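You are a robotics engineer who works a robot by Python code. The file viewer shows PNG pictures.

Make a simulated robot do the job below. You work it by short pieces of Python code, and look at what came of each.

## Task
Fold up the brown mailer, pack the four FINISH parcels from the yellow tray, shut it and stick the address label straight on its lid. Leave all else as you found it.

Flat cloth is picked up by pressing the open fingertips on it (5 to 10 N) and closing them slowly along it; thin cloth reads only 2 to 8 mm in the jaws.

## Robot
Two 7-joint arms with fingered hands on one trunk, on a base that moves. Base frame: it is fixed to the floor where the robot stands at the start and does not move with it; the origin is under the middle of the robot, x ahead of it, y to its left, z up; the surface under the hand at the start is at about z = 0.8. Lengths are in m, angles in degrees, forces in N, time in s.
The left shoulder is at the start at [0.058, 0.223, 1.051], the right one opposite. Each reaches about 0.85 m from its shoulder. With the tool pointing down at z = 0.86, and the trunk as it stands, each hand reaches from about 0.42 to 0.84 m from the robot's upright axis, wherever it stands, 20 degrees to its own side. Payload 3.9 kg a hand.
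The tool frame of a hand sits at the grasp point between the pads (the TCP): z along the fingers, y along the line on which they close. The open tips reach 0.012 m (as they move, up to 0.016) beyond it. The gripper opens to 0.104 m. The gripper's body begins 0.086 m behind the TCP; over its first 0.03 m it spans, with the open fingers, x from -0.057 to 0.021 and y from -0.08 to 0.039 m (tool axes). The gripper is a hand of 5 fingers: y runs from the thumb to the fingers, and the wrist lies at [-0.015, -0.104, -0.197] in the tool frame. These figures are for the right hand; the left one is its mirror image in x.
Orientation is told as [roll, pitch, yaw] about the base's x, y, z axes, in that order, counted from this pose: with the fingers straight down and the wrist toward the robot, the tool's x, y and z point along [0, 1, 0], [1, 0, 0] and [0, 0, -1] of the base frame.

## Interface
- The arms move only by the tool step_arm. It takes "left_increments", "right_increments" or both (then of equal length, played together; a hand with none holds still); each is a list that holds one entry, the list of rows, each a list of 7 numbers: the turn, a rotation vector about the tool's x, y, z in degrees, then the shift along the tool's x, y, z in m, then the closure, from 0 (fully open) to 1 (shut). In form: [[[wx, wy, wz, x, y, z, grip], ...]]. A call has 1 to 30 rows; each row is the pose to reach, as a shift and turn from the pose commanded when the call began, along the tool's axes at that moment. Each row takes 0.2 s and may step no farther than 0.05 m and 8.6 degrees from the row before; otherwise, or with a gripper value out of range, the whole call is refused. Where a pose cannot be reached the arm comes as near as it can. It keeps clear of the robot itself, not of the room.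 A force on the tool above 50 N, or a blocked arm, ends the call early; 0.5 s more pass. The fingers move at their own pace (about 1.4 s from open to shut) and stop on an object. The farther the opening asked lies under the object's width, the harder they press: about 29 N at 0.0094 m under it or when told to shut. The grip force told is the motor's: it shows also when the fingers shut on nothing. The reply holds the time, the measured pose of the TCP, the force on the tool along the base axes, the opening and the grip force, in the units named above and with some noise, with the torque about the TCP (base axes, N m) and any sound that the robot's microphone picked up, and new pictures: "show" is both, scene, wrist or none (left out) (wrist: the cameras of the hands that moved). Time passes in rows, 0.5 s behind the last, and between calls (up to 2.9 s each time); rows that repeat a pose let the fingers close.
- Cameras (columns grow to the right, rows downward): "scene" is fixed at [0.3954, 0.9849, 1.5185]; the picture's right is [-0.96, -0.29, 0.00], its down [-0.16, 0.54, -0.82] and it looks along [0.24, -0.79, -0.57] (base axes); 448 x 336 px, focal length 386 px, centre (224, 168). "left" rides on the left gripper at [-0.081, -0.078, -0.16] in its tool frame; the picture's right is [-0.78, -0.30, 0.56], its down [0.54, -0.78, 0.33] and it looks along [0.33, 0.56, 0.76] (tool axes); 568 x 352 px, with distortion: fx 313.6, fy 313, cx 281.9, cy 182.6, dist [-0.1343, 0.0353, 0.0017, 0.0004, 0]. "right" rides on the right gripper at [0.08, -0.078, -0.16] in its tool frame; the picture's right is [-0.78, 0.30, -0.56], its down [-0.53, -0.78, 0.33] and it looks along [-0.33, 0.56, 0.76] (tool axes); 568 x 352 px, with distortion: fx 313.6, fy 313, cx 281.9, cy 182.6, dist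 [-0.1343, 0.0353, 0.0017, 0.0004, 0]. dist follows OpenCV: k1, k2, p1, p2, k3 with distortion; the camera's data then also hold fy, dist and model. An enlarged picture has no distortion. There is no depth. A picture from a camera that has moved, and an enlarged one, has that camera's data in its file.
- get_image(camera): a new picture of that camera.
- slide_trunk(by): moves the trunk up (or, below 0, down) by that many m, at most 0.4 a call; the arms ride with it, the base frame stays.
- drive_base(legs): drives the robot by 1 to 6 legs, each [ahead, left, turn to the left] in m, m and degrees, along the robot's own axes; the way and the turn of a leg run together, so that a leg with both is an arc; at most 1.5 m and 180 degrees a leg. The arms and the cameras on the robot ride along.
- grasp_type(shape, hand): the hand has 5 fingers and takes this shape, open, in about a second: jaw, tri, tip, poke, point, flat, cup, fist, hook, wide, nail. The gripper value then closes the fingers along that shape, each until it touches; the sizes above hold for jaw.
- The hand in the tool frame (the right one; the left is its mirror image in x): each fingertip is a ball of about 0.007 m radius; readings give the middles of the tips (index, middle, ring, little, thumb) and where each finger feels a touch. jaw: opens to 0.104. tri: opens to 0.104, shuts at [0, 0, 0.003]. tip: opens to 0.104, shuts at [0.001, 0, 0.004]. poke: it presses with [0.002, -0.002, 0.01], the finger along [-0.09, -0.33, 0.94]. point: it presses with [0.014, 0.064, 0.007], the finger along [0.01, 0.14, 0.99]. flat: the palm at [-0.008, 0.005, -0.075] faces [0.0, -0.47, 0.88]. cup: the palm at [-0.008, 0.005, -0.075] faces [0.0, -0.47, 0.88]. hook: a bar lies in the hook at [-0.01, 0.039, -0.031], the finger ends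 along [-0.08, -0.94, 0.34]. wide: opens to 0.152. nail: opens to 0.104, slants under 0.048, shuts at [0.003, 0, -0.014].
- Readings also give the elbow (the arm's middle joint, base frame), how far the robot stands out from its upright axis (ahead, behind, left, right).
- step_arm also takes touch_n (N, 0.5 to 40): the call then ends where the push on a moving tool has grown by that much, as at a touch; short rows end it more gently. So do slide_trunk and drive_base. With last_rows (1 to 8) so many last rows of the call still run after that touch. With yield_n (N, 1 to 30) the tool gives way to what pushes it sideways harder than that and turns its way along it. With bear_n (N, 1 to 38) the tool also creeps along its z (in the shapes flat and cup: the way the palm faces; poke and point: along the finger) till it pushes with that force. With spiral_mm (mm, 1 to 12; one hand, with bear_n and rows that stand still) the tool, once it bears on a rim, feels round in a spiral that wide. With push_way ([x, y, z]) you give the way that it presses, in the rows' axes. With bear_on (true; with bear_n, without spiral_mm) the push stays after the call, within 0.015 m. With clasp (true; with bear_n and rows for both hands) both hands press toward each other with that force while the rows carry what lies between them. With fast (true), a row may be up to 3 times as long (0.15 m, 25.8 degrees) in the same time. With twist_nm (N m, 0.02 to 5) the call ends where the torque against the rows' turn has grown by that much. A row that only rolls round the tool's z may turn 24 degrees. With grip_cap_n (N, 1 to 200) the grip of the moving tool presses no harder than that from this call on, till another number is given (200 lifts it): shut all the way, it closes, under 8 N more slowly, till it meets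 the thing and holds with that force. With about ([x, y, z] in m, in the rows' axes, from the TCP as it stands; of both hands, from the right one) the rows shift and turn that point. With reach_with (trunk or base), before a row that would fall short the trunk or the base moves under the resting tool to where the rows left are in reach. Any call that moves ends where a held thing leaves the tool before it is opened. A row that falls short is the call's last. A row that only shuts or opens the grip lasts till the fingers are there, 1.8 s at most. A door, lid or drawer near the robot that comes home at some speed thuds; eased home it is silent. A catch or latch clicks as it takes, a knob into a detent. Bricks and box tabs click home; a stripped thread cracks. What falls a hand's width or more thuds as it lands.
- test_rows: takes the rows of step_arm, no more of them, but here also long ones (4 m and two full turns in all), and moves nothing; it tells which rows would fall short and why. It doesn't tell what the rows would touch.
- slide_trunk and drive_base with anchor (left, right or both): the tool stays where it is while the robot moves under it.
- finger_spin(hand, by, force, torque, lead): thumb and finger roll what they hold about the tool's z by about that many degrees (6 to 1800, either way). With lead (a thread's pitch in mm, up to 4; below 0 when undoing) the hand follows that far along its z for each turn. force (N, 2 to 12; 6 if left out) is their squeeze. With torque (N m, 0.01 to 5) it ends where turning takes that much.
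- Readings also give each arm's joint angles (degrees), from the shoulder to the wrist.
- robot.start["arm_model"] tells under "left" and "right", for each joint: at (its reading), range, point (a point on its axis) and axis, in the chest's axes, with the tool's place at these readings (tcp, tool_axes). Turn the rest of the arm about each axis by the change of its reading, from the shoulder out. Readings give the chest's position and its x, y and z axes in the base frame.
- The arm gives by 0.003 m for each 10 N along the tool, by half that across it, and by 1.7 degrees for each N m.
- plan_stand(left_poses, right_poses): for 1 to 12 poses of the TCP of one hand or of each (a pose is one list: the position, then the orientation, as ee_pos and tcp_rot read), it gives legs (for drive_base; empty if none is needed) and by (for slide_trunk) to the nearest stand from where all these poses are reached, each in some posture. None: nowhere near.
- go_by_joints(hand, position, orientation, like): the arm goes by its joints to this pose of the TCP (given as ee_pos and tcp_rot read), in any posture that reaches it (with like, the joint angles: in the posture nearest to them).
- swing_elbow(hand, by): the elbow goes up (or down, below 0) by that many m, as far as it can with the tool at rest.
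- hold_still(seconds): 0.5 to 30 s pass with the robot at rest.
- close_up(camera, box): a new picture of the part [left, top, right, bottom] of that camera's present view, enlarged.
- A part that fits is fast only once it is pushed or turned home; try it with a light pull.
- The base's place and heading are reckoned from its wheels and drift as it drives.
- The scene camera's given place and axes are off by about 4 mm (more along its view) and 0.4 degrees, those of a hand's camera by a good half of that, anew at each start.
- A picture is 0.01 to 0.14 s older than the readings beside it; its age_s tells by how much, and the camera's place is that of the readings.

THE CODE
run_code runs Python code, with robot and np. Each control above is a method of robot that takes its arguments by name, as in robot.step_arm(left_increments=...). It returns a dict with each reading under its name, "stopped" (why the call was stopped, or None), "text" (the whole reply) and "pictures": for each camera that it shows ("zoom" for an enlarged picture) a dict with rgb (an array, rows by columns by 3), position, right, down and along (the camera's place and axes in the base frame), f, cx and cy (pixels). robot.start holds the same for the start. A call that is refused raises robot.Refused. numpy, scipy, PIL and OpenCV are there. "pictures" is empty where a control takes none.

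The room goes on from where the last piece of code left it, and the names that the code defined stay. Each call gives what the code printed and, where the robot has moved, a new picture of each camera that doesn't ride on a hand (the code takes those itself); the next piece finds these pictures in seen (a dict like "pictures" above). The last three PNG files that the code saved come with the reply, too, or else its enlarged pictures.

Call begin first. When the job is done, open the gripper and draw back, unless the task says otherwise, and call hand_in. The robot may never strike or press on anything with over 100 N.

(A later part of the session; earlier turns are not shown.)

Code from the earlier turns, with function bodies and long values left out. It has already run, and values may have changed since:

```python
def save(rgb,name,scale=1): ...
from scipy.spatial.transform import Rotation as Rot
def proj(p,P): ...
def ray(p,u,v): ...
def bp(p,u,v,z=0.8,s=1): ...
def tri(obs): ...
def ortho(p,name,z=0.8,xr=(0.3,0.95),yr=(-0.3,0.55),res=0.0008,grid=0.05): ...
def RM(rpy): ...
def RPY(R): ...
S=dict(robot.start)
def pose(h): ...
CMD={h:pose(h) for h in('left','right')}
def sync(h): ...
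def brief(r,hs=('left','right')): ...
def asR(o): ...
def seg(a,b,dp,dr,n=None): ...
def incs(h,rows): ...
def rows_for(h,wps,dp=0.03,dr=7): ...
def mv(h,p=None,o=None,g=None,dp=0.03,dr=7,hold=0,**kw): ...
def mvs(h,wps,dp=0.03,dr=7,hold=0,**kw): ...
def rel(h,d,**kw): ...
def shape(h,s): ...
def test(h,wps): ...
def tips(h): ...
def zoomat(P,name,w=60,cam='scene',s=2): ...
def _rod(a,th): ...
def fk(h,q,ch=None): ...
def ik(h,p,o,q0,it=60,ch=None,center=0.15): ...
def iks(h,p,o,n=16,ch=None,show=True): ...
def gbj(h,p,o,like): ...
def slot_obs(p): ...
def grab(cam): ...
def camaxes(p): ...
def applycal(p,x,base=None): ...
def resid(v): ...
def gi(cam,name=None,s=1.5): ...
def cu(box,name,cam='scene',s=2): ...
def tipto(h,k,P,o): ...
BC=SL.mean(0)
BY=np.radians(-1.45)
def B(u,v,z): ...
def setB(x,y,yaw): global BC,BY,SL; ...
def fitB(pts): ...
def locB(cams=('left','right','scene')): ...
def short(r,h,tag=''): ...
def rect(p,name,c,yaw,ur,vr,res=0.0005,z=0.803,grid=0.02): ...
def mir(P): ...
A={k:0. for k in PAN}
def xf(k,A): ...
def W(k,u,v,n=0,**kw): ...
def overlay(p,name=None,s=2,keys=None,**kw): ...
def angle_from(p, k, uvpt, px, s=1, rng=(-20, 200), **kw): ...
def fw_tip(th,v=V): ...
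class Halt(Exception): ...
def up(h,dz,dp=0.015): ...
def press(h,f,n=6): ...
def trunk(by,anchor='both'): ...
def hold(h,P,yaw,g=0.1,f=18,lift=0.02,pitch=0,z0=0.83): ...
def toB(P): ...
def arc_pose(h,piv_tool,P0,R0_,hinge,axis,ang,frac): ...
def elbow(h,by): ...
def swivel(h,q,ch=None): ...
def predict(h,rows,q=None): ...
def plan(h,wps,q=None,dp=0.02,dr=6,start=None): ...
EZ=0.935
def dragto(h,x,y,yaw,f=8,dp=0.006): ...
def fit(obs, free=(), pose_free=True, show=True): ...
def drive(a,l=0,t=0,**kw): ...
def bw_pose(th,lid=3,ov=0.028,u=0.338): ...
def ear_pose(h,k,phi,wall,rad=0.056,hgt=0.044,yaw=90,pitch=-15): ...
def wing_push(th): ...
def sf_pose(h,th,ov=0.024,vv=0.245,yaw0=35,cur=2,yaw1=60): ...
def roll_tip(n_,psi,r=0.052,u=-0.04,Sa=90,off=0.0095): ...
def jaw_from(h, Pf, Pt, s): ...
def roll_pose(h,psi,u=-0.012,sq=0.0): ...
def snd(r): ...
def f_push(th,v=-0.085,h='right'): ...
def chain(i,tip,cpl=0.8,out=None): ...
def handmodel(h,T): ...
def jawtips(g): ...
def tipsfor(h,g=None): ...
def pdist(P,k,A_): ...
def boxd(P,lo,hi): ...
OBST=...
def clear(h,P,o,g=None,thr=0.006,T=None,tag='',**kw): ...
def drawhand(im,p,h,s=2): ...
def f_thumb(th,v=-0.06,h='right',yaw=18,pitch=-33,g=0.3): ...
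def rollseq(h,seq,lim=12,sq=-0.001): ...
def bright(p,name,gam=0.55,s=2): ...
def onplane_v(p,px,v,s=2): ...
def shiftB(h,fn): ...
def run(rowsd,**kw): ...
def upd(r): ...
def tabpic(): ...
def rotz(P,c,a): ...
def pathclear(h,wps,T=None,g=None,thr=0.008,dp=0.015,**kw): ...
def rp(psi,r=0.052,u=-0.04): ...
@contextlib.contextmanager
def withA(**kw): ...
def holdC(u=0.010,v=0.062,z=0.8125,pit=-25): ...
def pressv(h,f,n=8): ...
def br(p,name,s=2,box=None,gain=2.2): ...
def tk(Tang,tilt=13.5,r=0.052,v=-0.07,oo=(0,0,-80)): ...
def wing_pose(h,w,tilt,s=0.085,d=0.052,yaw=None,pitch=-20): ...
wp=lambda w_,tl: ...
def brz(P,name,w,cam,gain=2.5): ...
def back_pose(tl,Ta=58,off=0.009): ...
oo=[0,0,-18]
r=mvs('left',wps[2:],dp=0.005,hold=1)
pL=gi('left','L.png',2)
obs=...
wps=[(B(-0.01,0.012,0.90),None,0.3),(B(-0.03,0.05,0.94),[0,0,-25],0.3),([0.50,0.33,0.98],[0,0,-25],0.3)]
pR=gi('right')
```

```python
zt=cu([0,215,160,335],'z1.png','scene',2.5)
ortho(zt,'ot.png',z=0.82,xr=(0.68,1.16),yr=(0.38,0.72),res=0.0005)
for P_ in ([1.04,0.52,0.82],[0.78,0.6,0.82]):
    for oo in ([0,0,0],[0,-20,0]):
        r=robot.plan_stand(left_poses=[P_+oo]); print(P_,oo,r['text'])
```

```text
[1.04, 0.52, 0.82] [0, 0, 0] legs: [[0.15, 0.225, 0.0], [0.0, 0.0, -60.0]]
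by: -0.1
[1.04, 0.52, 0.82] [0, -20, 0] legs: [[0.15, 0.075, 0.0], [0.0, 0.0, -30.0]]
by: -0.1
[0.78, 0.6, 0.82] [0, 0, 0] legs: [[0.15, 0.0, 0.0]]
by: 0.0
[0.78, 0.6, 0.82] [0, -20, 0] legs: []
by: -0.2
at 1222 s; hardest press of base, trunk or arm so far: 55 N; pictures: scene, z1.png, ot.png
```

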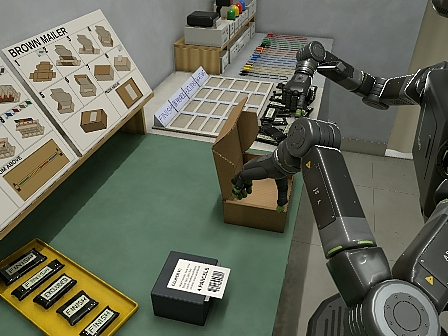

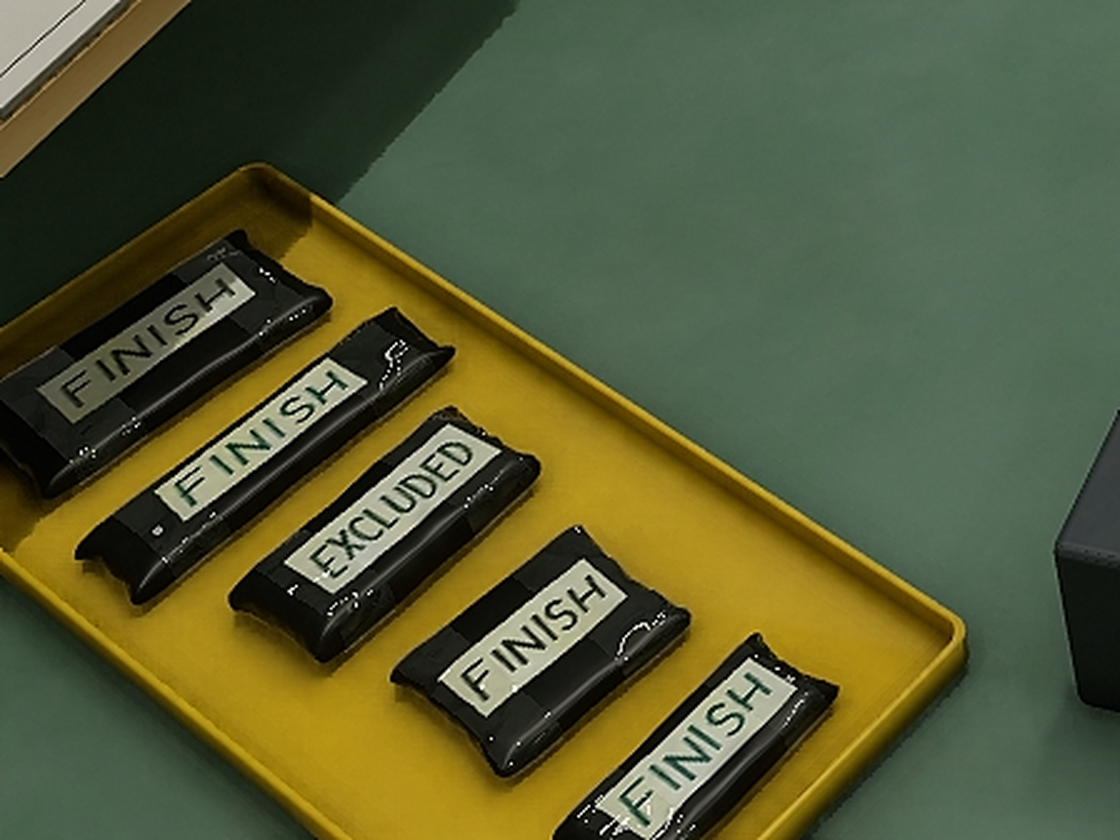

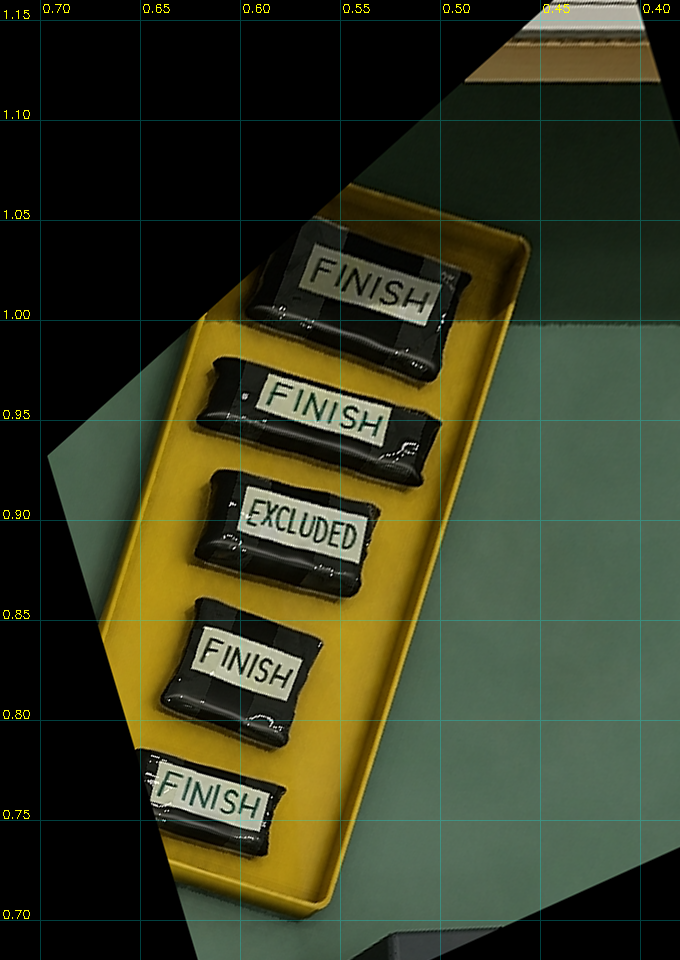

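```python
def chest_at(x,y,hd,dz=0):
    rx,ry,rh=S['robot x, y, heading']; c=np.array(S['chest position']); C=np.array(S['chest axes']).T
    Rz=Rot.from_euler('z',hd-rh,degrees=True).as_matrix()
    return Rz@(c-[rx,ry,0])+[x,y,dz],Rz@C
poses=[([0.76,0.617,0.815],[0,0,-13]),([0.824,0.598,0.815],[0,0,-17]),([0.95,0.56,0.815],[0,-5,-15]),([1.01,0.54,0.815],[0,-8,-17]),([0.76,0.617,0.96],[0,0,-13]),([0.60,0.33,0.97],[0,0,-15]),([0.51,0.16,0.95],[0,0,-10]),([0.56,0.16,0.82],[0,0,0]),([0.56,0.07,0.82],[0,0,0]),([0.51,0.07,0.82],[0,0,0]),([0.53,0.10,0.82],[0,0,-88])]
for st in ((0.17,0.38,-30),(0.15,0.36,-35),(0.13,0.36,-40),(0.19,0.33,-25)):
    ch=chest_at(*st); print(st)
    for P_,oo in poses:
        q,e,m=ik('left',P_,oo,[70,30,-70,95,45,-75,45],ch=ch); print('   ',P_,q.round().astype(int).tolist(),round(e,3),round(m),fk('left',q,ch)[2][3].round(2))
print(S['stands out'])
```

```text
(0.17, 0.38, -30)
    [0.76, 0.617, 0.815] [39, 99, -60, 114, 52, -37, 58] 0.0 30 [0.47 0.84 1.15]
    [0.824, 0.598, 0.815] [45, 87, -56, 99, 63, -42, 38] 0.0 45 [0.5  0.82 1.1 ]
    [0.95, 0.56, 0.815] [57, 65, -54, 70, 61, -46, 22] 0.0 68 [0.57 0.74 1.03]
    [1.01, 0.54, 0.815] [64, 53, -51, 48, 65, -43, 4] 0.0 46 [0.6  0.68 1.02]
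    [0.76, 0.617, 0.96] [57, 104, -51, 116, 77, -57, 39] 0.0 28 [0.43 0.85 1.17]
    [0.6, 0.33, 0.97] [115, 50, -99, 137, 67, -92, 101] 0.0 7 [0.62 0.65 1.19]
    [0.51, 0.16, 0.95] [120, 7, -105, 114, 77, -91, 126] 0.0 24 [0.58 0.42 1.25]
    [0.56, 0.16, 0.82] [94, 9, -106, 105, 55, -97, 129] 0.0 18 [0.61 0.42 1.1 ]
    [0.56, 0.07, 0.82] [90, -4, -102, 83, 54, -96, 119] 0.0 19 [0.57 0.36 1.08]
    [0.51, 0.07, 0.82] [92, -8, -104, 86, 58, -98, 126] 0.0 15 [0.56 0.34 1.09]
    [0.53, 0.1, 0.82] [69, 21, -76, 102, 55, -63, 20] 0.0 42 [0.61 0.5  0.98]
(0.15, 0.36, -35)
    [0.76, 0.617, 0.815] [37, 107, -66, 110, 55, -26, 59] 0.0 34 [0.46 0.8  1.19]
    [0.824, 0.598, 0.815] [40, 96, -58, 96, 71, -32, 34] 0.0 48 [0.49 0.79 1.13]
    [0.95, 0.56, 0.815] [53, 72, -52, 66, 69, -41, 16] 0.0 64 [0.56 0.72 1.05]
    [1.01, 0.54, 0.815] [61, 58, -47, 44, 71, -41, -4] 0.0 42 [0.59 0.65 1.02]
    [0.76, 0.617, 0.96] [65, 112, -62, 113, 81, -53, 32] 0.0 31 [0.41 0.83 1.18]
    [0.6, 0.33, 0.97] [112, 63, -95, 140, 66, -95, 96] 0.0 4 [0.6  0.66 1.16]
    [0.51, 0.16, 0.95] [120, 17, -107, 121, 76, -92, 127] 0.0 23 [0.59 0.42 1.24]
    [0.56, 0.16, 0.82] [93, 20, -106, 111, 53, -98, 129] 0.0 17 [0.62 0.42 1.1 ]
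    [0.56, 0.07, 0.82] [92, 7, -103, 91, 55, -96, 122] 0.0 19 [0.58 0.35 1.09]
    [0.51, 0.07, 0.82] [94, 2, -106, 94, 59, -98, 130] 0.0 17 [0.57 0.33 1.1 ]
    [0.53, 0.1, 0.82] [67, 31, -73, 107, 56, -63, 20] 0.0 37 [0.61 0.5  0.98]
(0.13, 0.36, -40)
    [0.76, 0.617, 0.815] [35, 112, -70, 108, 55, -20, 62] 0.0 35 [0.46 0.78 1.21]
    [0.824, 0.598, 0.815] [37, 101, -62, 93, 78, -26, 32] 0.0 46 [0.49 0.77 1.16]
    [0.95, 0.56, 0.815] [48, 77, -51, 63, 76, -38, 13] 0.0 61 [0.56 0.7  1.06]
    [1.01, 0.54, 0.815] [58, 62, -43, 39, 76, -41, -9] 0.0 37 [0.59 0.63 1.03]
    [0.76, 0.617, 0.96] [71, 117, -69, 110, 83, -52, 28] 0.0 30 [0.4  0.81 1.17]
    [0.6, 0.33, 0.97] [108, 71, -90, 141, 65, -96, 92] 0.0 3 [0.59 0.66 1.14]
    [0.51, 0.16, 0.95] [120, 25, -108, 123, 75, -94, 127] 0.0 21 [0.59 0.42 1.24]
    [0.56, 0.16, 0.82] [92, 28, -105, 114, 52, -99, 128] 0.0 16 [0.62 0.42 1.09]
    [0.56, 0.07, 0.82] [92, 14, -103, 94, 54, -96, 122] 0.0 19 [0.59 0.35 1.09]
    [0.51, 0.07, 0.82] [95, 9, -107, 98, 59, -98, 131] 0.0 17 [0.57 0.32 1.1 ]
    [0.53, 0.1, 0.82] [66, 39, -71, 109, 57, -62, 19] 0.0 35 [0.6  0.5  0.99]
(0.19, 0.33, -25)
    [0.76, 0.617, 0.815] [38, 99, -59, 112, 57, -33, 49] 0.0 32 [0.44 0.82 1.15]
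    [0.824, 0.598, 0.815] [45, 87, -56, 98, 68, -40, 29] 0.0 46 [0.48 0.8  1.1 ]
    [0.95, 0.56, 0.815] [58, 64, -54, 69, 65, -45, 15] 0.0 67 [0.56 0.72 1.03]
    [1.01, 0.54, 0.815] [64, 51, -50, 49, 67, -43, -2] 0.0 47 [0.59 0.66 1.01]
    [0.76, 0.617, 0.96] [59, 104, -52, 114, 80, -55, 31] 0.0 30 [0.41 0.83 1.16]
    [0.6, 0.33, 0.97] [115, 53, -97, 142, 67, -92, 99] 0.0 2 [0.6  0.66 1.18]
    [0.51, 0.16, 0.95] [122, 7, -104, 123, 78, -90, 130] 0.0 21 [0.59 0.41 1.26]
    [0.56, 0.16, 0.82] [95, 9, -108, 113, 54, -98, 132] 0.0 17 [0.63 0.41 1.11]
    [0.56, 0.07, 0.82] [92, -3, -104, 93, 55, -97, 124] 0.0 18 [0.59 0.34 1.09]
    [0.51, 0.07, 0.82] [94, -8, -106, 96, 59, -99, 132] 0.0 15 [0.58 0.32 1.1 ]
    [0.53, 0.1, 0.82] [68, 23, -78, 110, 54, -64, 21] 0.0 34 [0.61 0.5  0.98]
[0.496, 0.402, 0.581, 0.569]
at 1222 s; hardest press of base, trunk or arm so far: 55 N; pictures: none, as the robot has not moved
```

```python
BOX0=(BC.copy(),BY)
wps=[([0.41,-0.24,1.02],[0,-20,60])]; plan('right',wps); mvs('right',wps)
print(S['right_elbow'],S['right_joint angles'])
wps=[([0.53,0.36,1.03],[0,-10,-20])]; plan('left',wps); pathclear('left',wps); mvs('left',wps)
drive(0,0.26,0)
pS=gi('scene','S.png',2); pL=gi('left','L.png',2)
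```

```text
plan right err 0.0000 margin 28 at 8/9 [-2, 64, 42, 115, 118, -87, -38] elbow zmin 0.973 wrist zmin 1.116 end q [-2, 64, 42, 115, 118, -87, -38] elbow [ 0.1  -0.4   0.98]
[0.112, -0.3979, 0.9719] [0.1, 62.2, 42.3, 115.1, 116.8, -89.8, -36.7]
plan left err 0.0000 margin 15 at 0/4 [69, 64, -44, 129, 72, -82, 35] elbow zmin 1.059 wrist zmin 1.185 end q [73, 69, -44, 127, 72, -76, 35] elbow [0.24 0.64 1.08]
path: clear
drive None [0.0773, 0.3857, -0.4] [0.2509, 0.901, 1.0632] [0.1124, -0.1386, 0.9718]
at 1229 s; hardest press of base, trunk or arm so far: 55 N; pictures: scene, S.png, L.png
```

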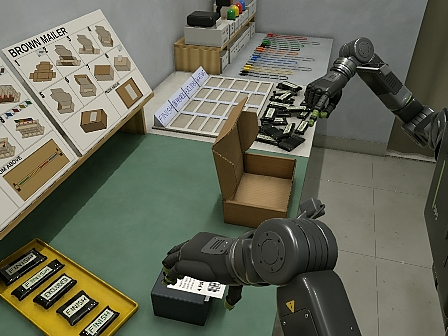

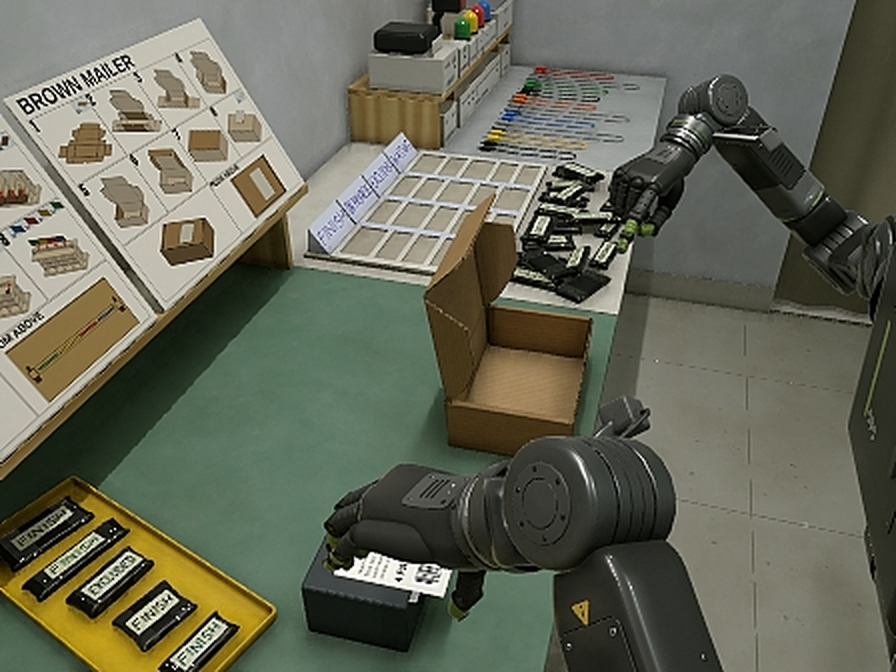

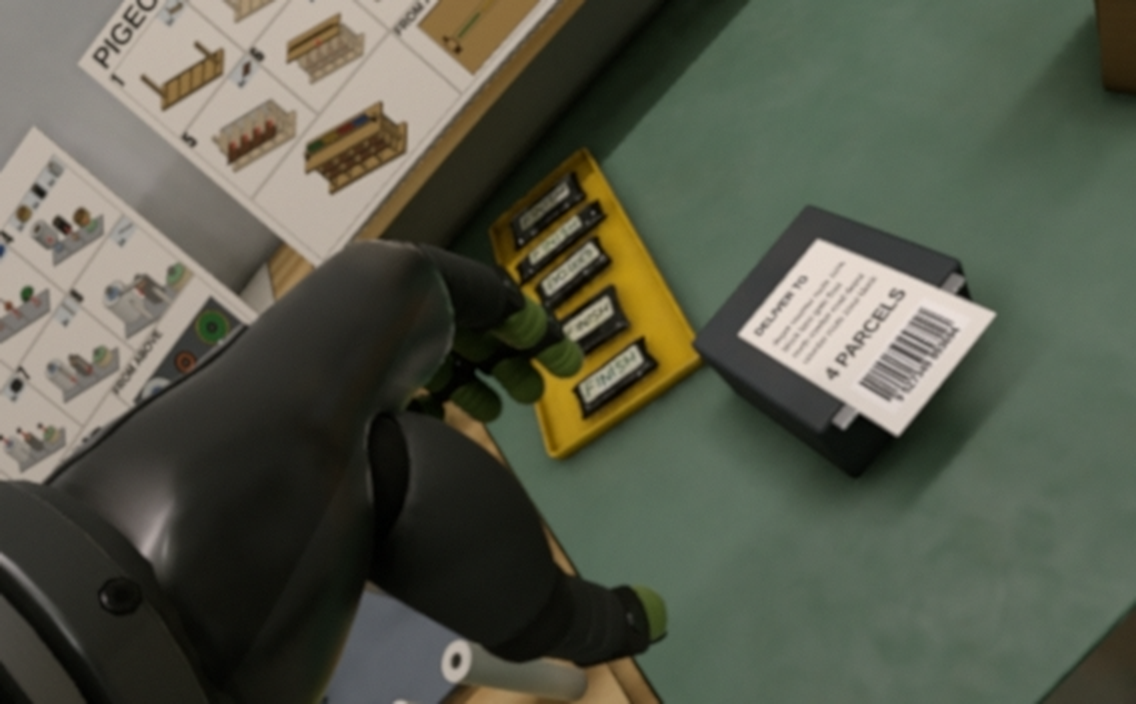

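```python
print('post base',bp(pL,570,682,0.82,2))
for z in (0.9,0.93,0.96,1.0): print(z,bp(pL,457,660,z,2))
print('tray corners',[bp(pL,u,v,0.815,2).round(3) for u,v in ((583,150),(490,232),(555,458),(705,355))])
pL1=pL
mv('left',[0.56,0.68,1.10],[0,-15,15]); print(S['left_elbow'],S['left_joint angles'])
pL=gi('left','L.png',2); pL2=pL
```

```text
post base [0.60138718 0.76615031 0.82      ]
0.9 [0.61756712 0.78192969 0.9       ]
0.93 [0.59412386 0.7600625  0.93      ]
0.96 [0.57068061 0.73819532 0.96      ]
1.0 [0.53942293 0.70903907 1.        ]
tray corners [array([1.044, 0.445, 0.815]), array([1.082, 0.585, 0.815]), array([0.752, 0.686, 0.815]), array([0.708, 0.548, 0.815])]
[0.3006, 0.8772, 1.0848] [82.4, 58.1, -41.7, 123.7, 52.1, -105.6, 58.2]
at 1230 s; hardest press of base, trunk or arm so far: 55 N; pictures: scene, L.png
```

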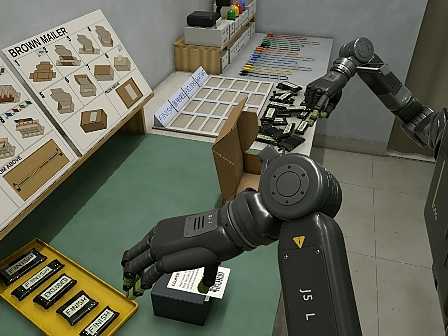

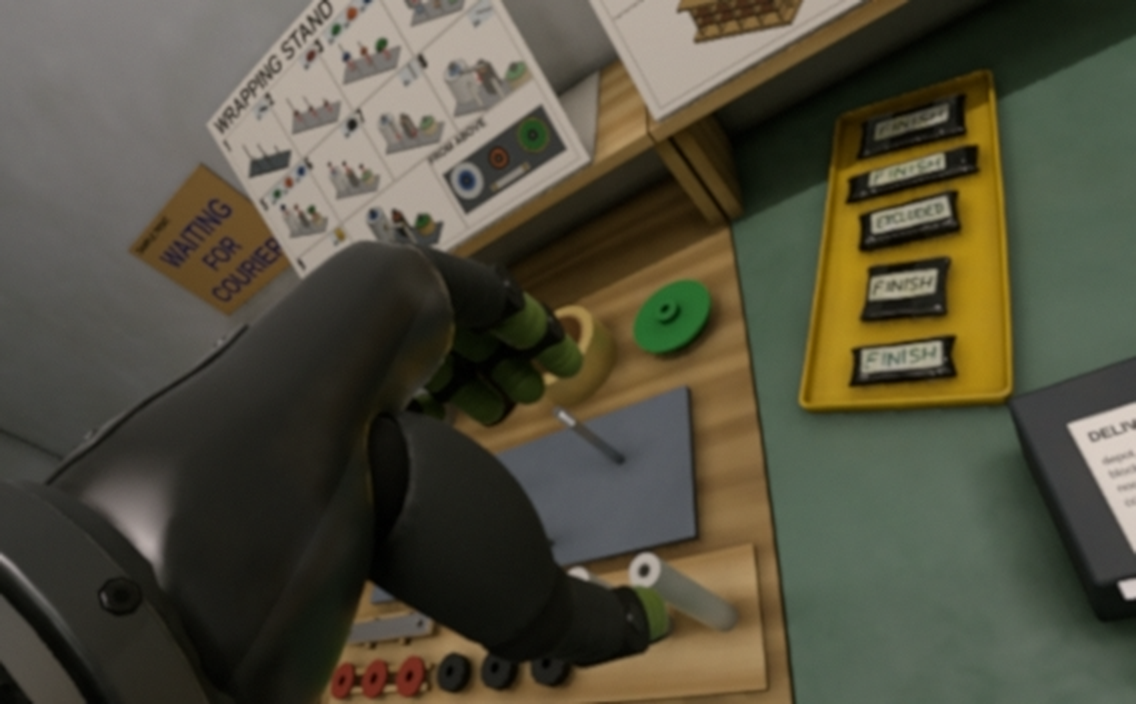

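```python
OBST['posts']=([0.57,0.74,0.8],[0.82,1.1,0.94])
def xz_line(obs):
    M=[];b=[]
    for p,u,v,s in obs:
        d=ray(p,(u+.5)/s-.5,(v+.5)/s-.5); n=np.array([-d[2],d[0]]); n/=np.linalg.norm(n); M.append(n); b.append(n@p['position'][[0,2]])
    X=np.linalg.lstsq(np.array(M),np.array(b),rcond=None)[0]; return X.round(4),(np.array(M)@X-b).round(4)
print('support foot',bp(pL2,735,220,0.8,2))
print('lower edge',xz_line([(pL2,656,141,2),(pL2,905,3,2),(pL1,585,2,2),(zt,0,177,2.5),(zt,190,0,2.5)]))
print('corner',tri([(pL2,648,122,2),(pL1,281,238,2)]))
ortho(pL2,'ot.png',z=0.82,xr=(0.68,1.12),yr=(0.40,0.72),res=0.0005);
```

```text
support foot [1.02579318 0.72018679 0.8       ]
lower edge (array([0.9789, 0.9557]), array([-0.0021,  0.0002,  0.0013,  0.0002,  0.0004]))
corner (array([0.7893, 0.6675, 1.0726]), array([0.0011, 0.0011]))
at 1230 s; hardest press of base, trunk or arm so far: 55 N; pictures: ot.png
```

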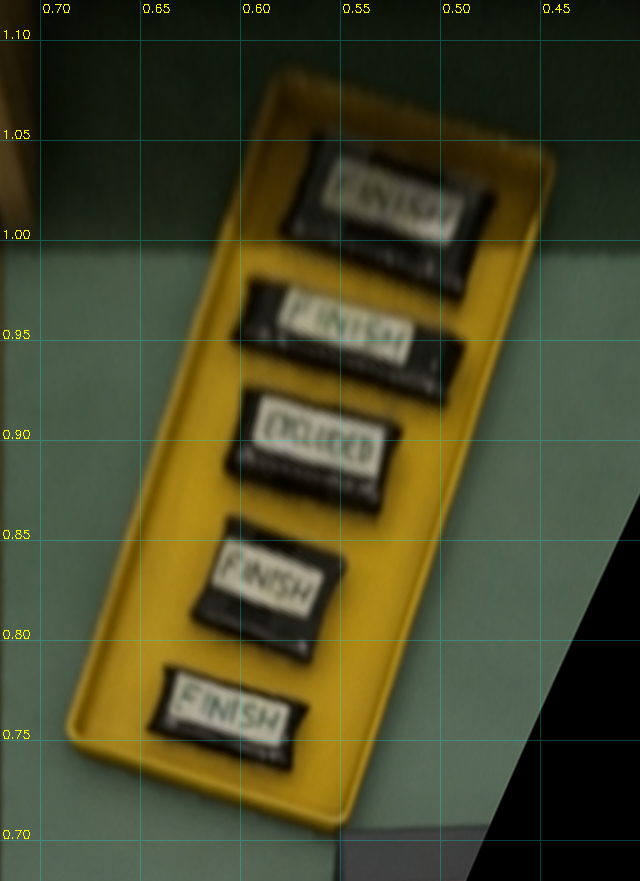

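```python
OBST['shelf']=([0.975,-0.13,0.937],[1.3,1.2,0.975]); OBST['board']=([0.99,-0.13,0.97],[1.3,1.2,1.25])
mv('left',[0.56,0.68,1.08],[0,-10,10])
r=upd(robot.drive_base(legs=[[0,0,-30],[0.0805,0.0465,0]])); sync('left'); sync('right'); print(r['stopped'],S['robot x, y, heading'],S['left_ee_pos'],S['left_tcp_rot'],S['left_elbow'],S['right_ee_pos'],S['right_elbow'],S['stands out'])
pL=gi('left','L.png',2)
```

```text
None [0.1694, 0.3806, -30.1] [0.738, 0.4018, 1.0801] [-0.2, -9.9, -19.7] [0.6045, 0.7073, 1.082] [0.2821, -0.097, 1.0222] [-0.0546, -0.086, 0.9729] [0.544, 0.402, 0.577, 0.586]
at 1235 s; hardest press of base, trunk or arm so far: 55 N; pictures: scene, L.png
```

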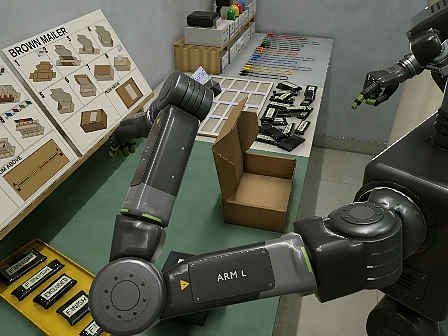

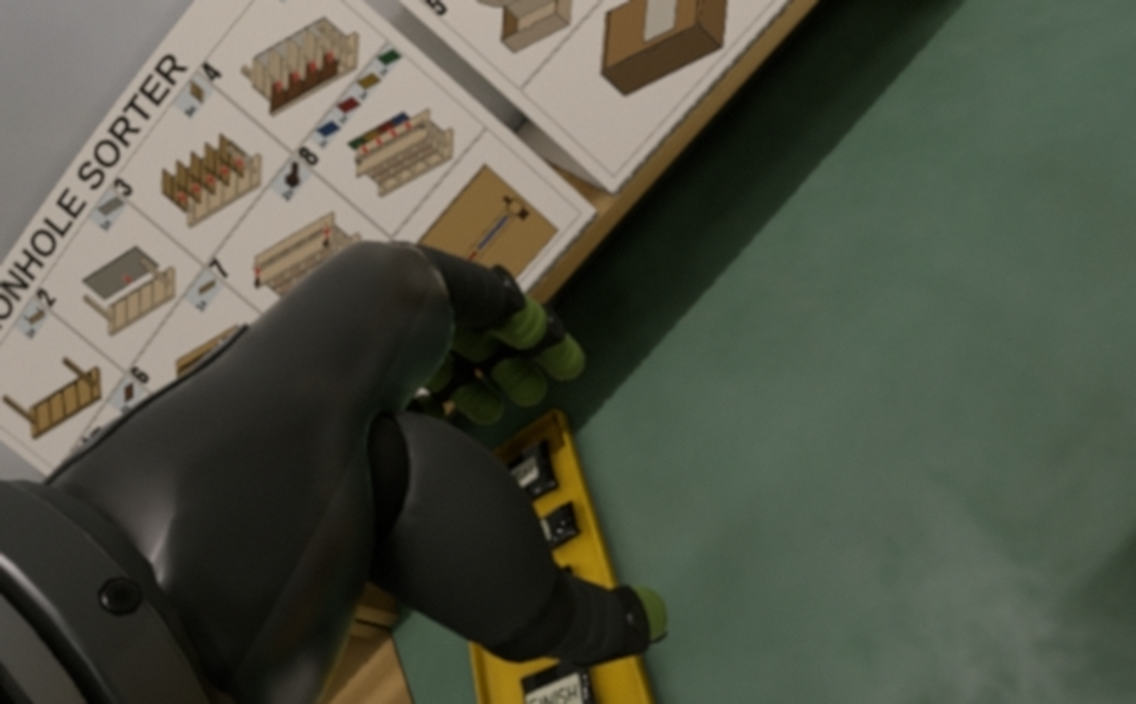

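```python
wps=[([0.78,0.66,0.98],[0,0,-15],0.3)]; plan('left',wps); pathclear('left',wps,thr=0.02); mvs('left',wps); print(S['left_elbow'],S['left_joint angles'])
V1=gi('left','L.png',2)
wps=[([0.86,0.66,0.90],[0,0,-15],0.3)]; plan('left',wps); pathclear('left',wps,thr=0.02); mvs('left',wps); print(S['left_elbow'],S['left_joint angles'])
V2=gi('left','L2.png',2)
o1=ortho(V1,'o1.png',z=0.815,xr=(0.68,1.12),yr=(0.42,0.70),res=0.0005); o2=ortho(V2,'o1.png',z=0.815,xr=(0.68,1.12),yr=(0.42,0.70),res=0.0005); save(np.hstack([o1,o2]),'o1.png')
```

```text
plan left err 0.0000 margin 18 at 0/15 [80, 65, -43, 121, 60, -97, 53] elbow zmin 1.090 wrist zmin 1.177 end q [70, 104, -59, 108, 84, -60, 24] elbow [0.43 0.86 1.15]
path: clear
[0.4261, 0.8597, 1.1711] [58.6, 106.5, -50.6, 108.7, 85.8, -56.1, 25.1]
plan left err 0.0000 margin 38 at 0/6 [58, 104, -52, 106, 84, -55, 24] elbow zmin 1.117 wrist zmin 1.097 end q [54, 91, -53, 90, 79, -51, 19] elbow [0.49 0.83 1.12]
path: clear
[0.4901, 0.8335, 1.117] [54.0, 90.9, -52.5, 90.8, 79.1, -50.8, 19.4]
at 1240 s; hardest press of base, trunk or arm so far: 55 N; pictures: scene, L.png, L2.png, o1.png
```

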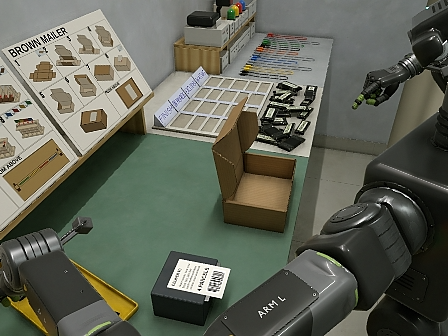

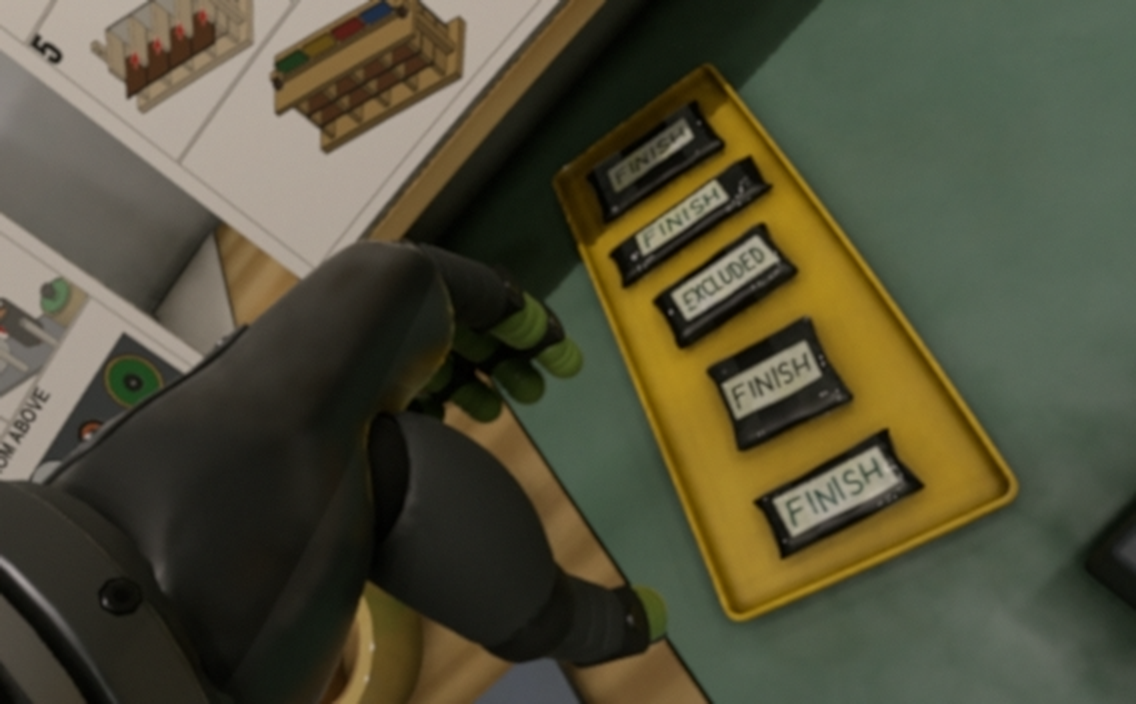

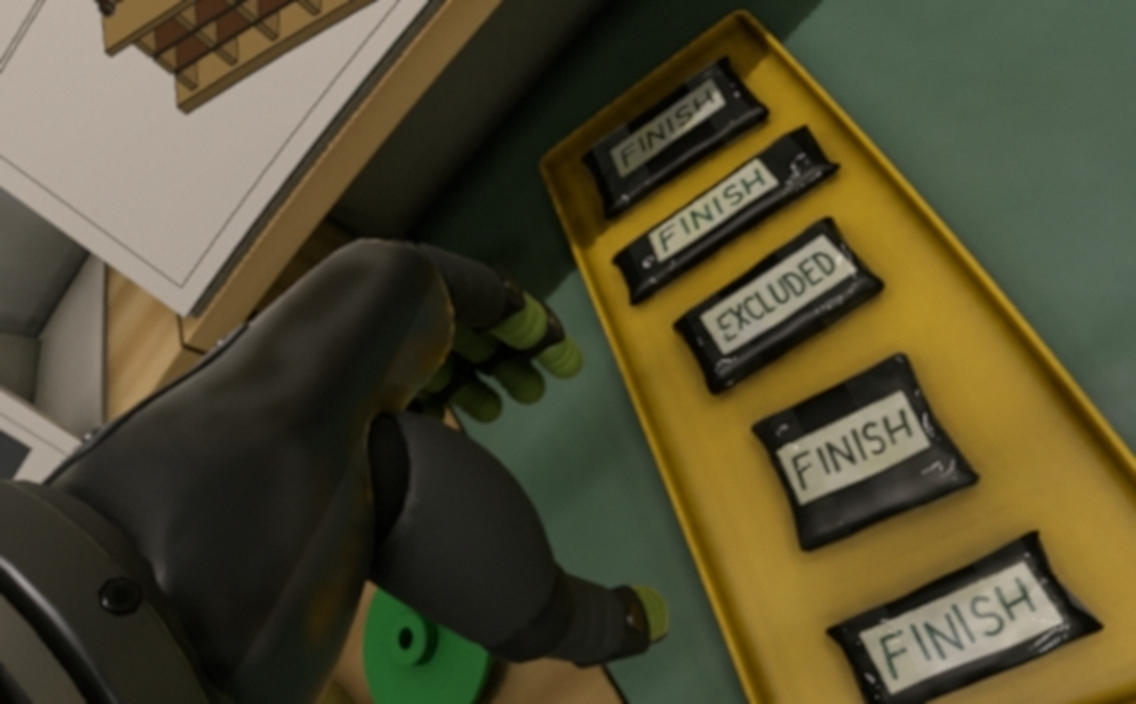

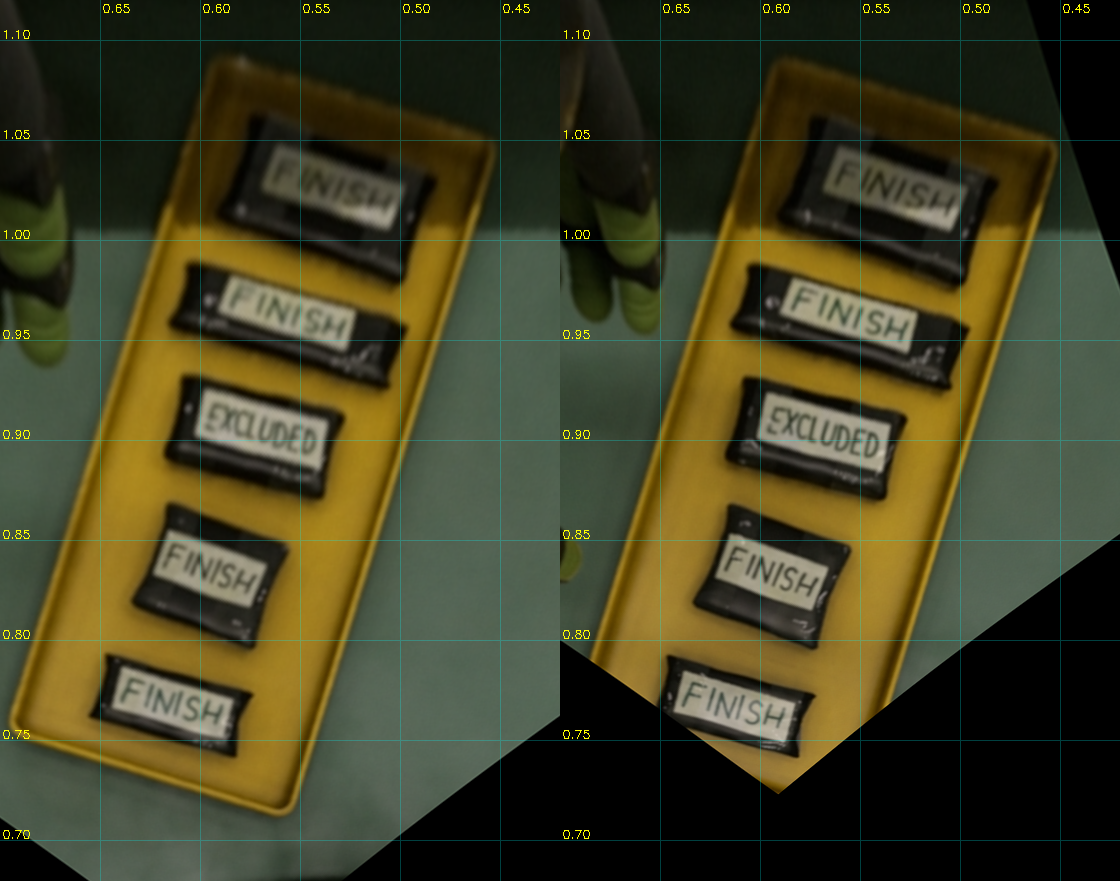

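```python
c1={'P1':[(756,502),(888,430),(924,485),(783,558)],'P2':[(707,370),(808,318),(853,398),(742,450)],'EX':[(654,302),(763,223),(798,270),(682,348)],'P3':[(610,254),(752,156),(772,187),(624,288)],'P4':[(587,178),(694,101),(725,146),(607,222)]}
c2={'P1':[(827,631),(1037,531),(1103,626)],'P2':[(752,428),(902,353),(980,480),(806,550)]}
for k in c2:
    print(k,[tri([(V1,*a,2),(V2,*b,2)])[0].tolist() for a,b in zip(c1[k],c2[k])])
print('label P1',tri([(V1,775,502,2),(V2,859,631,2)]),'label P2',tri([(V1,722,385,2),(V2,777,448,2)]),tri([(V1,804,340,2),(V2,900,390,2)]))
PC={}
for k,c in c1.items():
    Q=np.array([bp(V1,u,v,0.813,2) for u,v in c]); ctr=Q.mean(0); a=(Q[0]+Q[3]-Q[1]-Q[2])/2; b=(Q[0]+Q[1]-Q[2]-Q[3])/2
    yw_=np.degrees(np.arctan2(-a[0],a[1])); PC[k]=(ctr,yw_,np.linalg.norm(a),np.linalg.norm(b)); print(k,ctr.round(4),round(yw_,1),np.linalg.norm(a).round(3),np.linalg.norm(b).round(3))
print(xz_line([(V2,500,3,2),(V2,250,305,2),(V1,603,3,2),(V1,400,237,2),(pL2,656,141,2),(zt,0,177,2.5)]))
print('shelf corner',tri([(V2,185,347,2),(pL2,652,140,2)]))
```

```text
P1 [[0.7921, 0.6463, 0.8142], [0.7721, 0.5733, 0.8151], [0.7417, 0.5816, 0.8168]]
P2 [[0.8652, 0.6155, 0.8201], [0.8454, 0.5558, 0.8158], [0.7945, 0.5733, 0.819], [0.8175, 0.6327, 0.8158]]
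label P1 (array([0.7856, 0.6385, 0.8128]), array([0.0006, 0.0006])) label P2 (array([0.8534, 0.6149, 0.8166]), array([0.0009, 0.0009])) (array([0.8337, 0.5678, 0.824 ]), array([0.0002, 0.0002]))
P1 [0.7674 0.6143 0.813 ] -15.2 0.076 0.031
P2 [0.8328 0.5946 0.813 ] -20.6 0.064 0.053
EX [0.9025 0.5728 0.813 ] -13.7 0.082 0.041
P3 [0.958  0.5556 0.813 ] -16.5 0.115 0.032
P4 [1.022  0.5364 0.813 ] -19.2 0.097 0.053
(array([0.9759, 0.9583]), array([ 0.0011, -0.0004,  0.0002,  0.0002, -0.0012,  0.    ]))
shelf corner (array([0.9463, 0.7174, 0.9802]), array([0.0018, 0.0018]))
at 1240 s; hardest press of base, trunk or arm so far: 55 N; pictures: none, as the robot has not moved
```

```python
OBST['shelf']=([0.97,-0.13,0.945],[1.3,1.2,0.985]); OBST['board']=([0.98,-0.13,0.98],[1.3,1.2,1.25])
def obd(X,c,yw,hx,hy,z0,z1):
    a=np.radians(yw); d=X-np.array([c[0],c[1],0]); L=np.c_[d[:,0]*np.cos(a)+d[:,1]*np.sin(a),-d[:,0]*np.sin(a)+d[:,1]*np.cos(a),d[:,2]]
    return boxd(L,[-hx,-hy,z0],[hx,hy,z1])
TC=np.array([0.9015,0.574]); TY=-16.2
def trayclear(P,o,g,skip=(),thr=0.006):
    C,r,nm=handmodel('left',jawtips(g)*[-1,1,1]); X=np.array(P)+C@asR(o).T; res={}
    ds={k:obd(X,c,y,w/2-0.008,l/2-0.008,0.811,0.817)-0.008-r for k,(c,y,l,w) in PC.items() if k not in skip}
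    f=np.array([np.cos(np.radians(TY)),np.sin(np.radians(TY))]); l=np.array([-f[1],f[0]])
    ds['rimN']=obd(X,TC-0.1735*f,TY,0.002,0.073,0.8,0.82)-r; ds['rimF']=obd(X,TC+0.1735*f,TY,0.002,0.073,0.8,0.82)-r
    ds['rimL']=obd(X,TC+0.071*l,TY,0.175,0.002,0.8,0.82)-r; ds['rimR']=obd(X,TC-0.071*l,TY,0.175,0.002,0.8,0.82)-r
    ds['shelf']=boxd(X,*OBST['shelf'])-r
    for k,d in ds.items():
        for i in np.where(d<thr)[0]: res[(nm[i],k)]=min(res.get((nm[i],k),1),d[i])
    print('  ',', '.join('%s-%s %.0f'%(a,b,d*1000) for (a,b),d in sorted(res.items(),key=lambda x:x[1])[:8]) or 'clear')
def gw(w): return (0.104-w)/0.104
def pick_pose(k,extra=0.008,fwd=0.0,pitch=0,z=0.8165,side=-0.006):
    c,y,l,w=PC[k]; f=np.array([np.cos(np.radians(y)),np.sin(np.radians(y)),0]); lv=np.array([-f[1],f[0],0])
    P=c+fwd*f+side*lv; P[2]=z; return P,[0,pitch,y],gw(w+extra)
for k in ('P2','P1','P3'):
    for fwd in (0,0.002): print(k,fwd); trayclear(*pick_pose(k,fwd=fwd),skip=('P2',) if k=='P1' else ())
P_,o_2,g_=pick_pose('P2')
wps=[(P_+[0,0,0.07],o_2,g_),(P_,o_2,g_),(P_+[0,0,0.13],o_2,g_),([0.80,0.45,0.97],[0,0,-30]),([0.70,0.36,0.97],[0,0,-45]),([0.56,0.30,0.97],[0,0,-50]),(B(-0.045,0.08,0.93),[0,0,-20]),(B(-0.02,0.04,0.90),[0,0,0]),(B(-0.02,0.04,0.82),[0,0,0])]
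o=plan('left',wps); pathclear('left',wps[3:],thr=0.015); print([(round(x[2]),x[3].round(2).tolist()) for x in o[::5]])
```

```text
P2 0
   mid2-EX -2, mid1-EX -2, rng2-EX 1, thb2-P1 2, idx2-P2 3, mid2-P2 3, idx2-EX 3, rng2-P2 4
P2 0.002
   mid2-EX -4, mid1-EX -3, rng2-EX -1, idx2-EX 2, thb2-P2 2, idx1-EX 3, rng1-EX 3, thb2-P1 3
P1 0
   thb2-rimN -8, mid2-P1 2, idx2-P1 3, rng2-P1 4, thb2-P1 4, thb1-rimN 6
P1 0.002
   thb2-rimN -6, thb2-P1 2, mid2-P1 4, idx2-P1 5, thb1-rimN 6, rng2-P1 6
P3 0
   mid1-P4 -5, mid2-P4 -5, thb2-EX -3, idx2-P4 -3, idx1-P4 -2, rng2-P4 0, thb1-EX 1, rng1-P4 2
P3 0.002
   mid2-P4 -6, mid1-P4 -6, idx2-P4 -4, idx1-P4 -3, thb2-EX -2, rng2-P4 -1, rng1-P4 1, thb1-EX 2
plan left err 0.0000 margin 5 at 37/53 [88, 51, -69, 139, 65, -88, 65] elbow zmin 1.070 wrist zmin 1.014 end q [100, 1, -113, 106, 63, -94, 139] elbow [0.59 0.38 1.14]
path: mid2-wL -9@[0.544, 0.277, 0.961], mid1-wL -9@[0.544, 0.277, 0.961], idx2-wL -8@[0.552, 0.288, 0.966], rng2-wL -8@[0.529, 0.254, 0.952], lit2-wL -7@[0.521, 0.242, 0.948], rng0-wL -7@[0.537, 0.265, 0.957], rng1-wL -7@[0.537, 0.265, 0.957], idx0-wL -7@[0.56, 0.3, 0.97]
[(51, [0.49, 0.83, 1.12]), (45, [0.5, 0.82, 1.1]), (44, [0.5, 0.83, 1.1]), (42, [0.51, 0.82, 1.1]), (38, [0.55, 0.78, 1.08]), (31, [0.57, 0.75, 1.07]), (20, [0.59, 0.72, 1.07]), (9, [0.61, 0.68, 1.08]), (7, [0.64, 0.57, 1.12]), (16, [0.61, 0.44, 1.18]), (20, [0.59, 0.39, 1.17])]
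at 1240 s; hardest press of base, trunk or arm so far: 55 N; pictures: none, as the robot has not moved
```

```python
P_,o_2,g_=pick_pose('P2',fwd=-0.001)
mvs('left',[(P_+[0,0,0.06],o_2,g_),(P_+[0,0,0.022],o_2,g_)],dp=0.015,hold=2)
print(pose('left')[0]-P_,S['left_opening'],S['left_fingertips'])
pL=gi('left','L.png',2)
r=run({'left':rows_for('left',[(P_,)],0.003)},touch_n=4); short(r,'left')
pL=gi('left','L2.png',2)
```

```text
[-0.00062096  0.00148801  0.0234    ] 0.0609 [[-0.0059, 0.0365, 0.0041], [0.0107, 0.0381, 0.0034], [0.0277, 0.0382, -0.0001], [0.0431, 0.0406, -0.0117], [0.0002, -0.0376, 0.0024]]
 l [0.8308, 0.5891, 0.8162] F [-0.9, 0.6, 0.2] None
at 1244 s; hardest press of base, trunk or arm so far: 55 N; pictures: scene, L.png, L2.png
```

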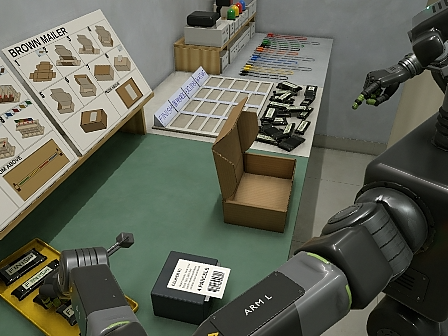

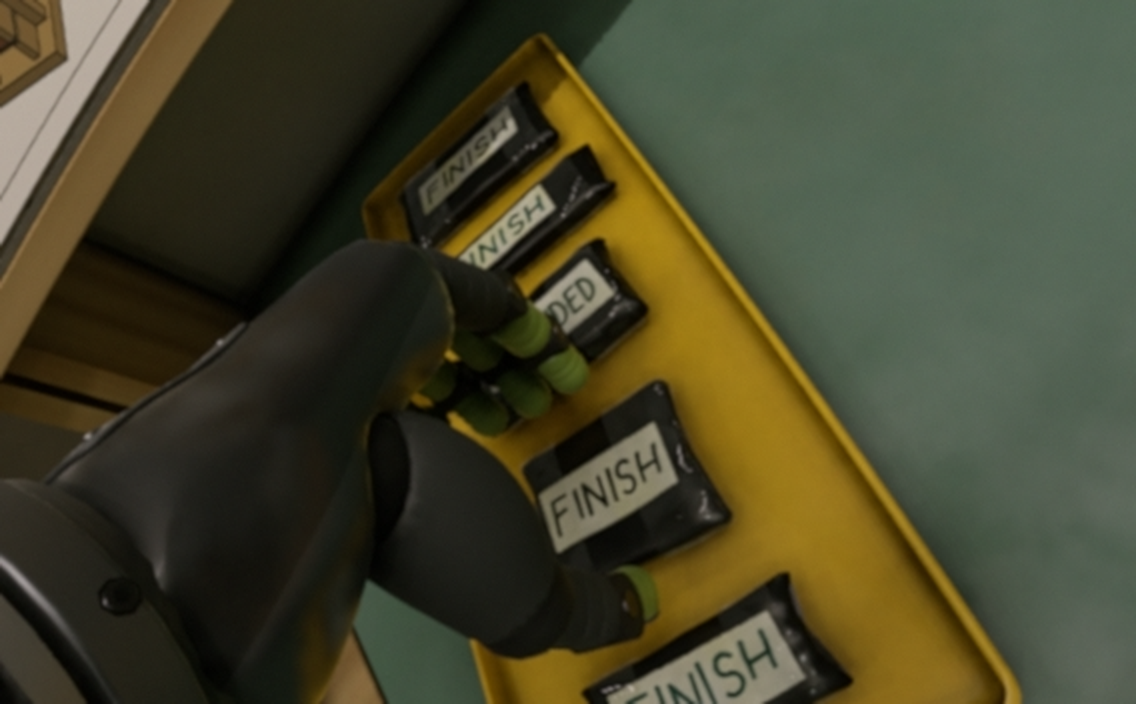

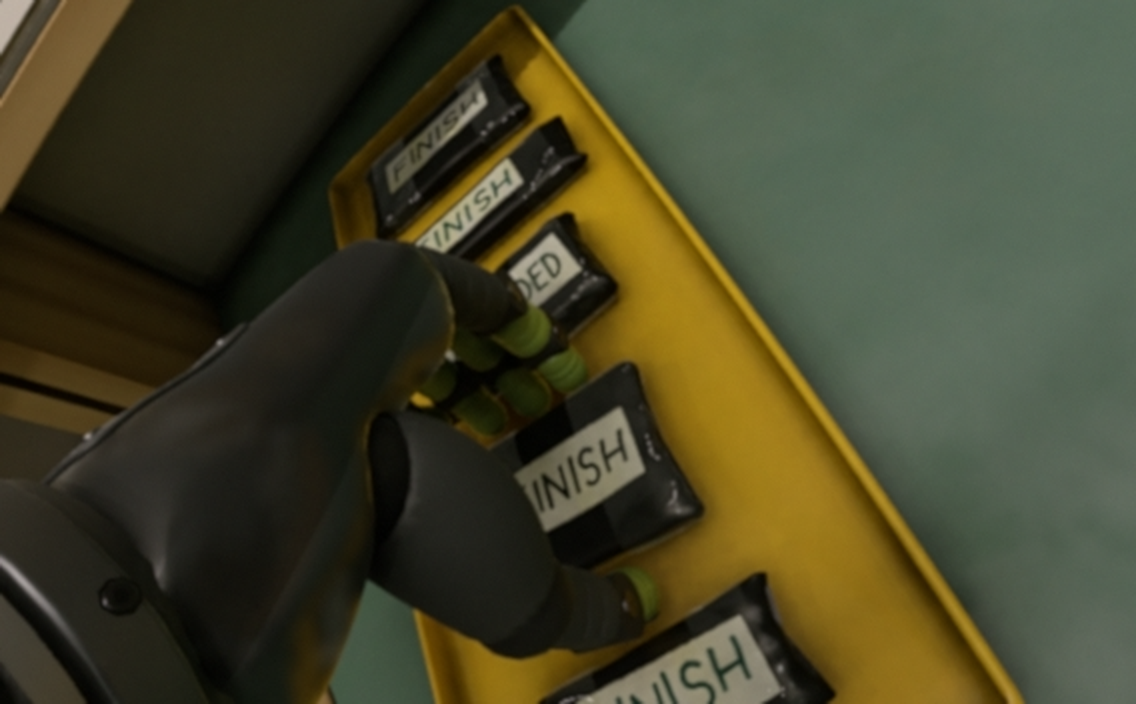

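```python
r=run({'left':rows_for('left',[(P_+[0,0,-0.002],)],0.001)},touch_n=3); short(r,'left')
r=mv('left',g=0.75,hold=4,grip_cap_n=10,soft=True); short(r,'left'); print(S['left_opening'],S['left_grasp_force'])
r=mv('left',CMD['left'][0]+[0,0,0.03],dp=0.006,hold=2,soft=True); short(r,'left'); print(S['left_opening'],S['left_grasp_force'])
pL=gi('left','L.png',2)
```

```text
l [0.8312, 0.5886, 0.8158] F [-0.4, 0.3, 1.5] [None, [0.0103, 0.0373, 0.0117], None, None, None]  
 l [0.8313, 0.5897, 0.8155] F [-0.01, -0.25, 2.58] [[-0.0071, 0.029, 0.0045], [0.0108, 0.0263, 0.0041], [0.0267, 0.0265, 0.0026], None, [-0.0002, -0.029, 0.004]]  
0.0489 10.3
 l [0.8309, 0.5912, 0.8444] F [-0.11, 0.21, -0.35] [[-0.0061, 0.0264, 0.0053], [0.0111, 0.0257, 0.0036], [0.0274, 0.0256, 0.0031], None, [0.0003, -0.0288, 0.0036]]  
0.0489 10.1
at 1248 s; hardest press of base, trunk or arm so far: 55 N; pictures: scene, L.png
```

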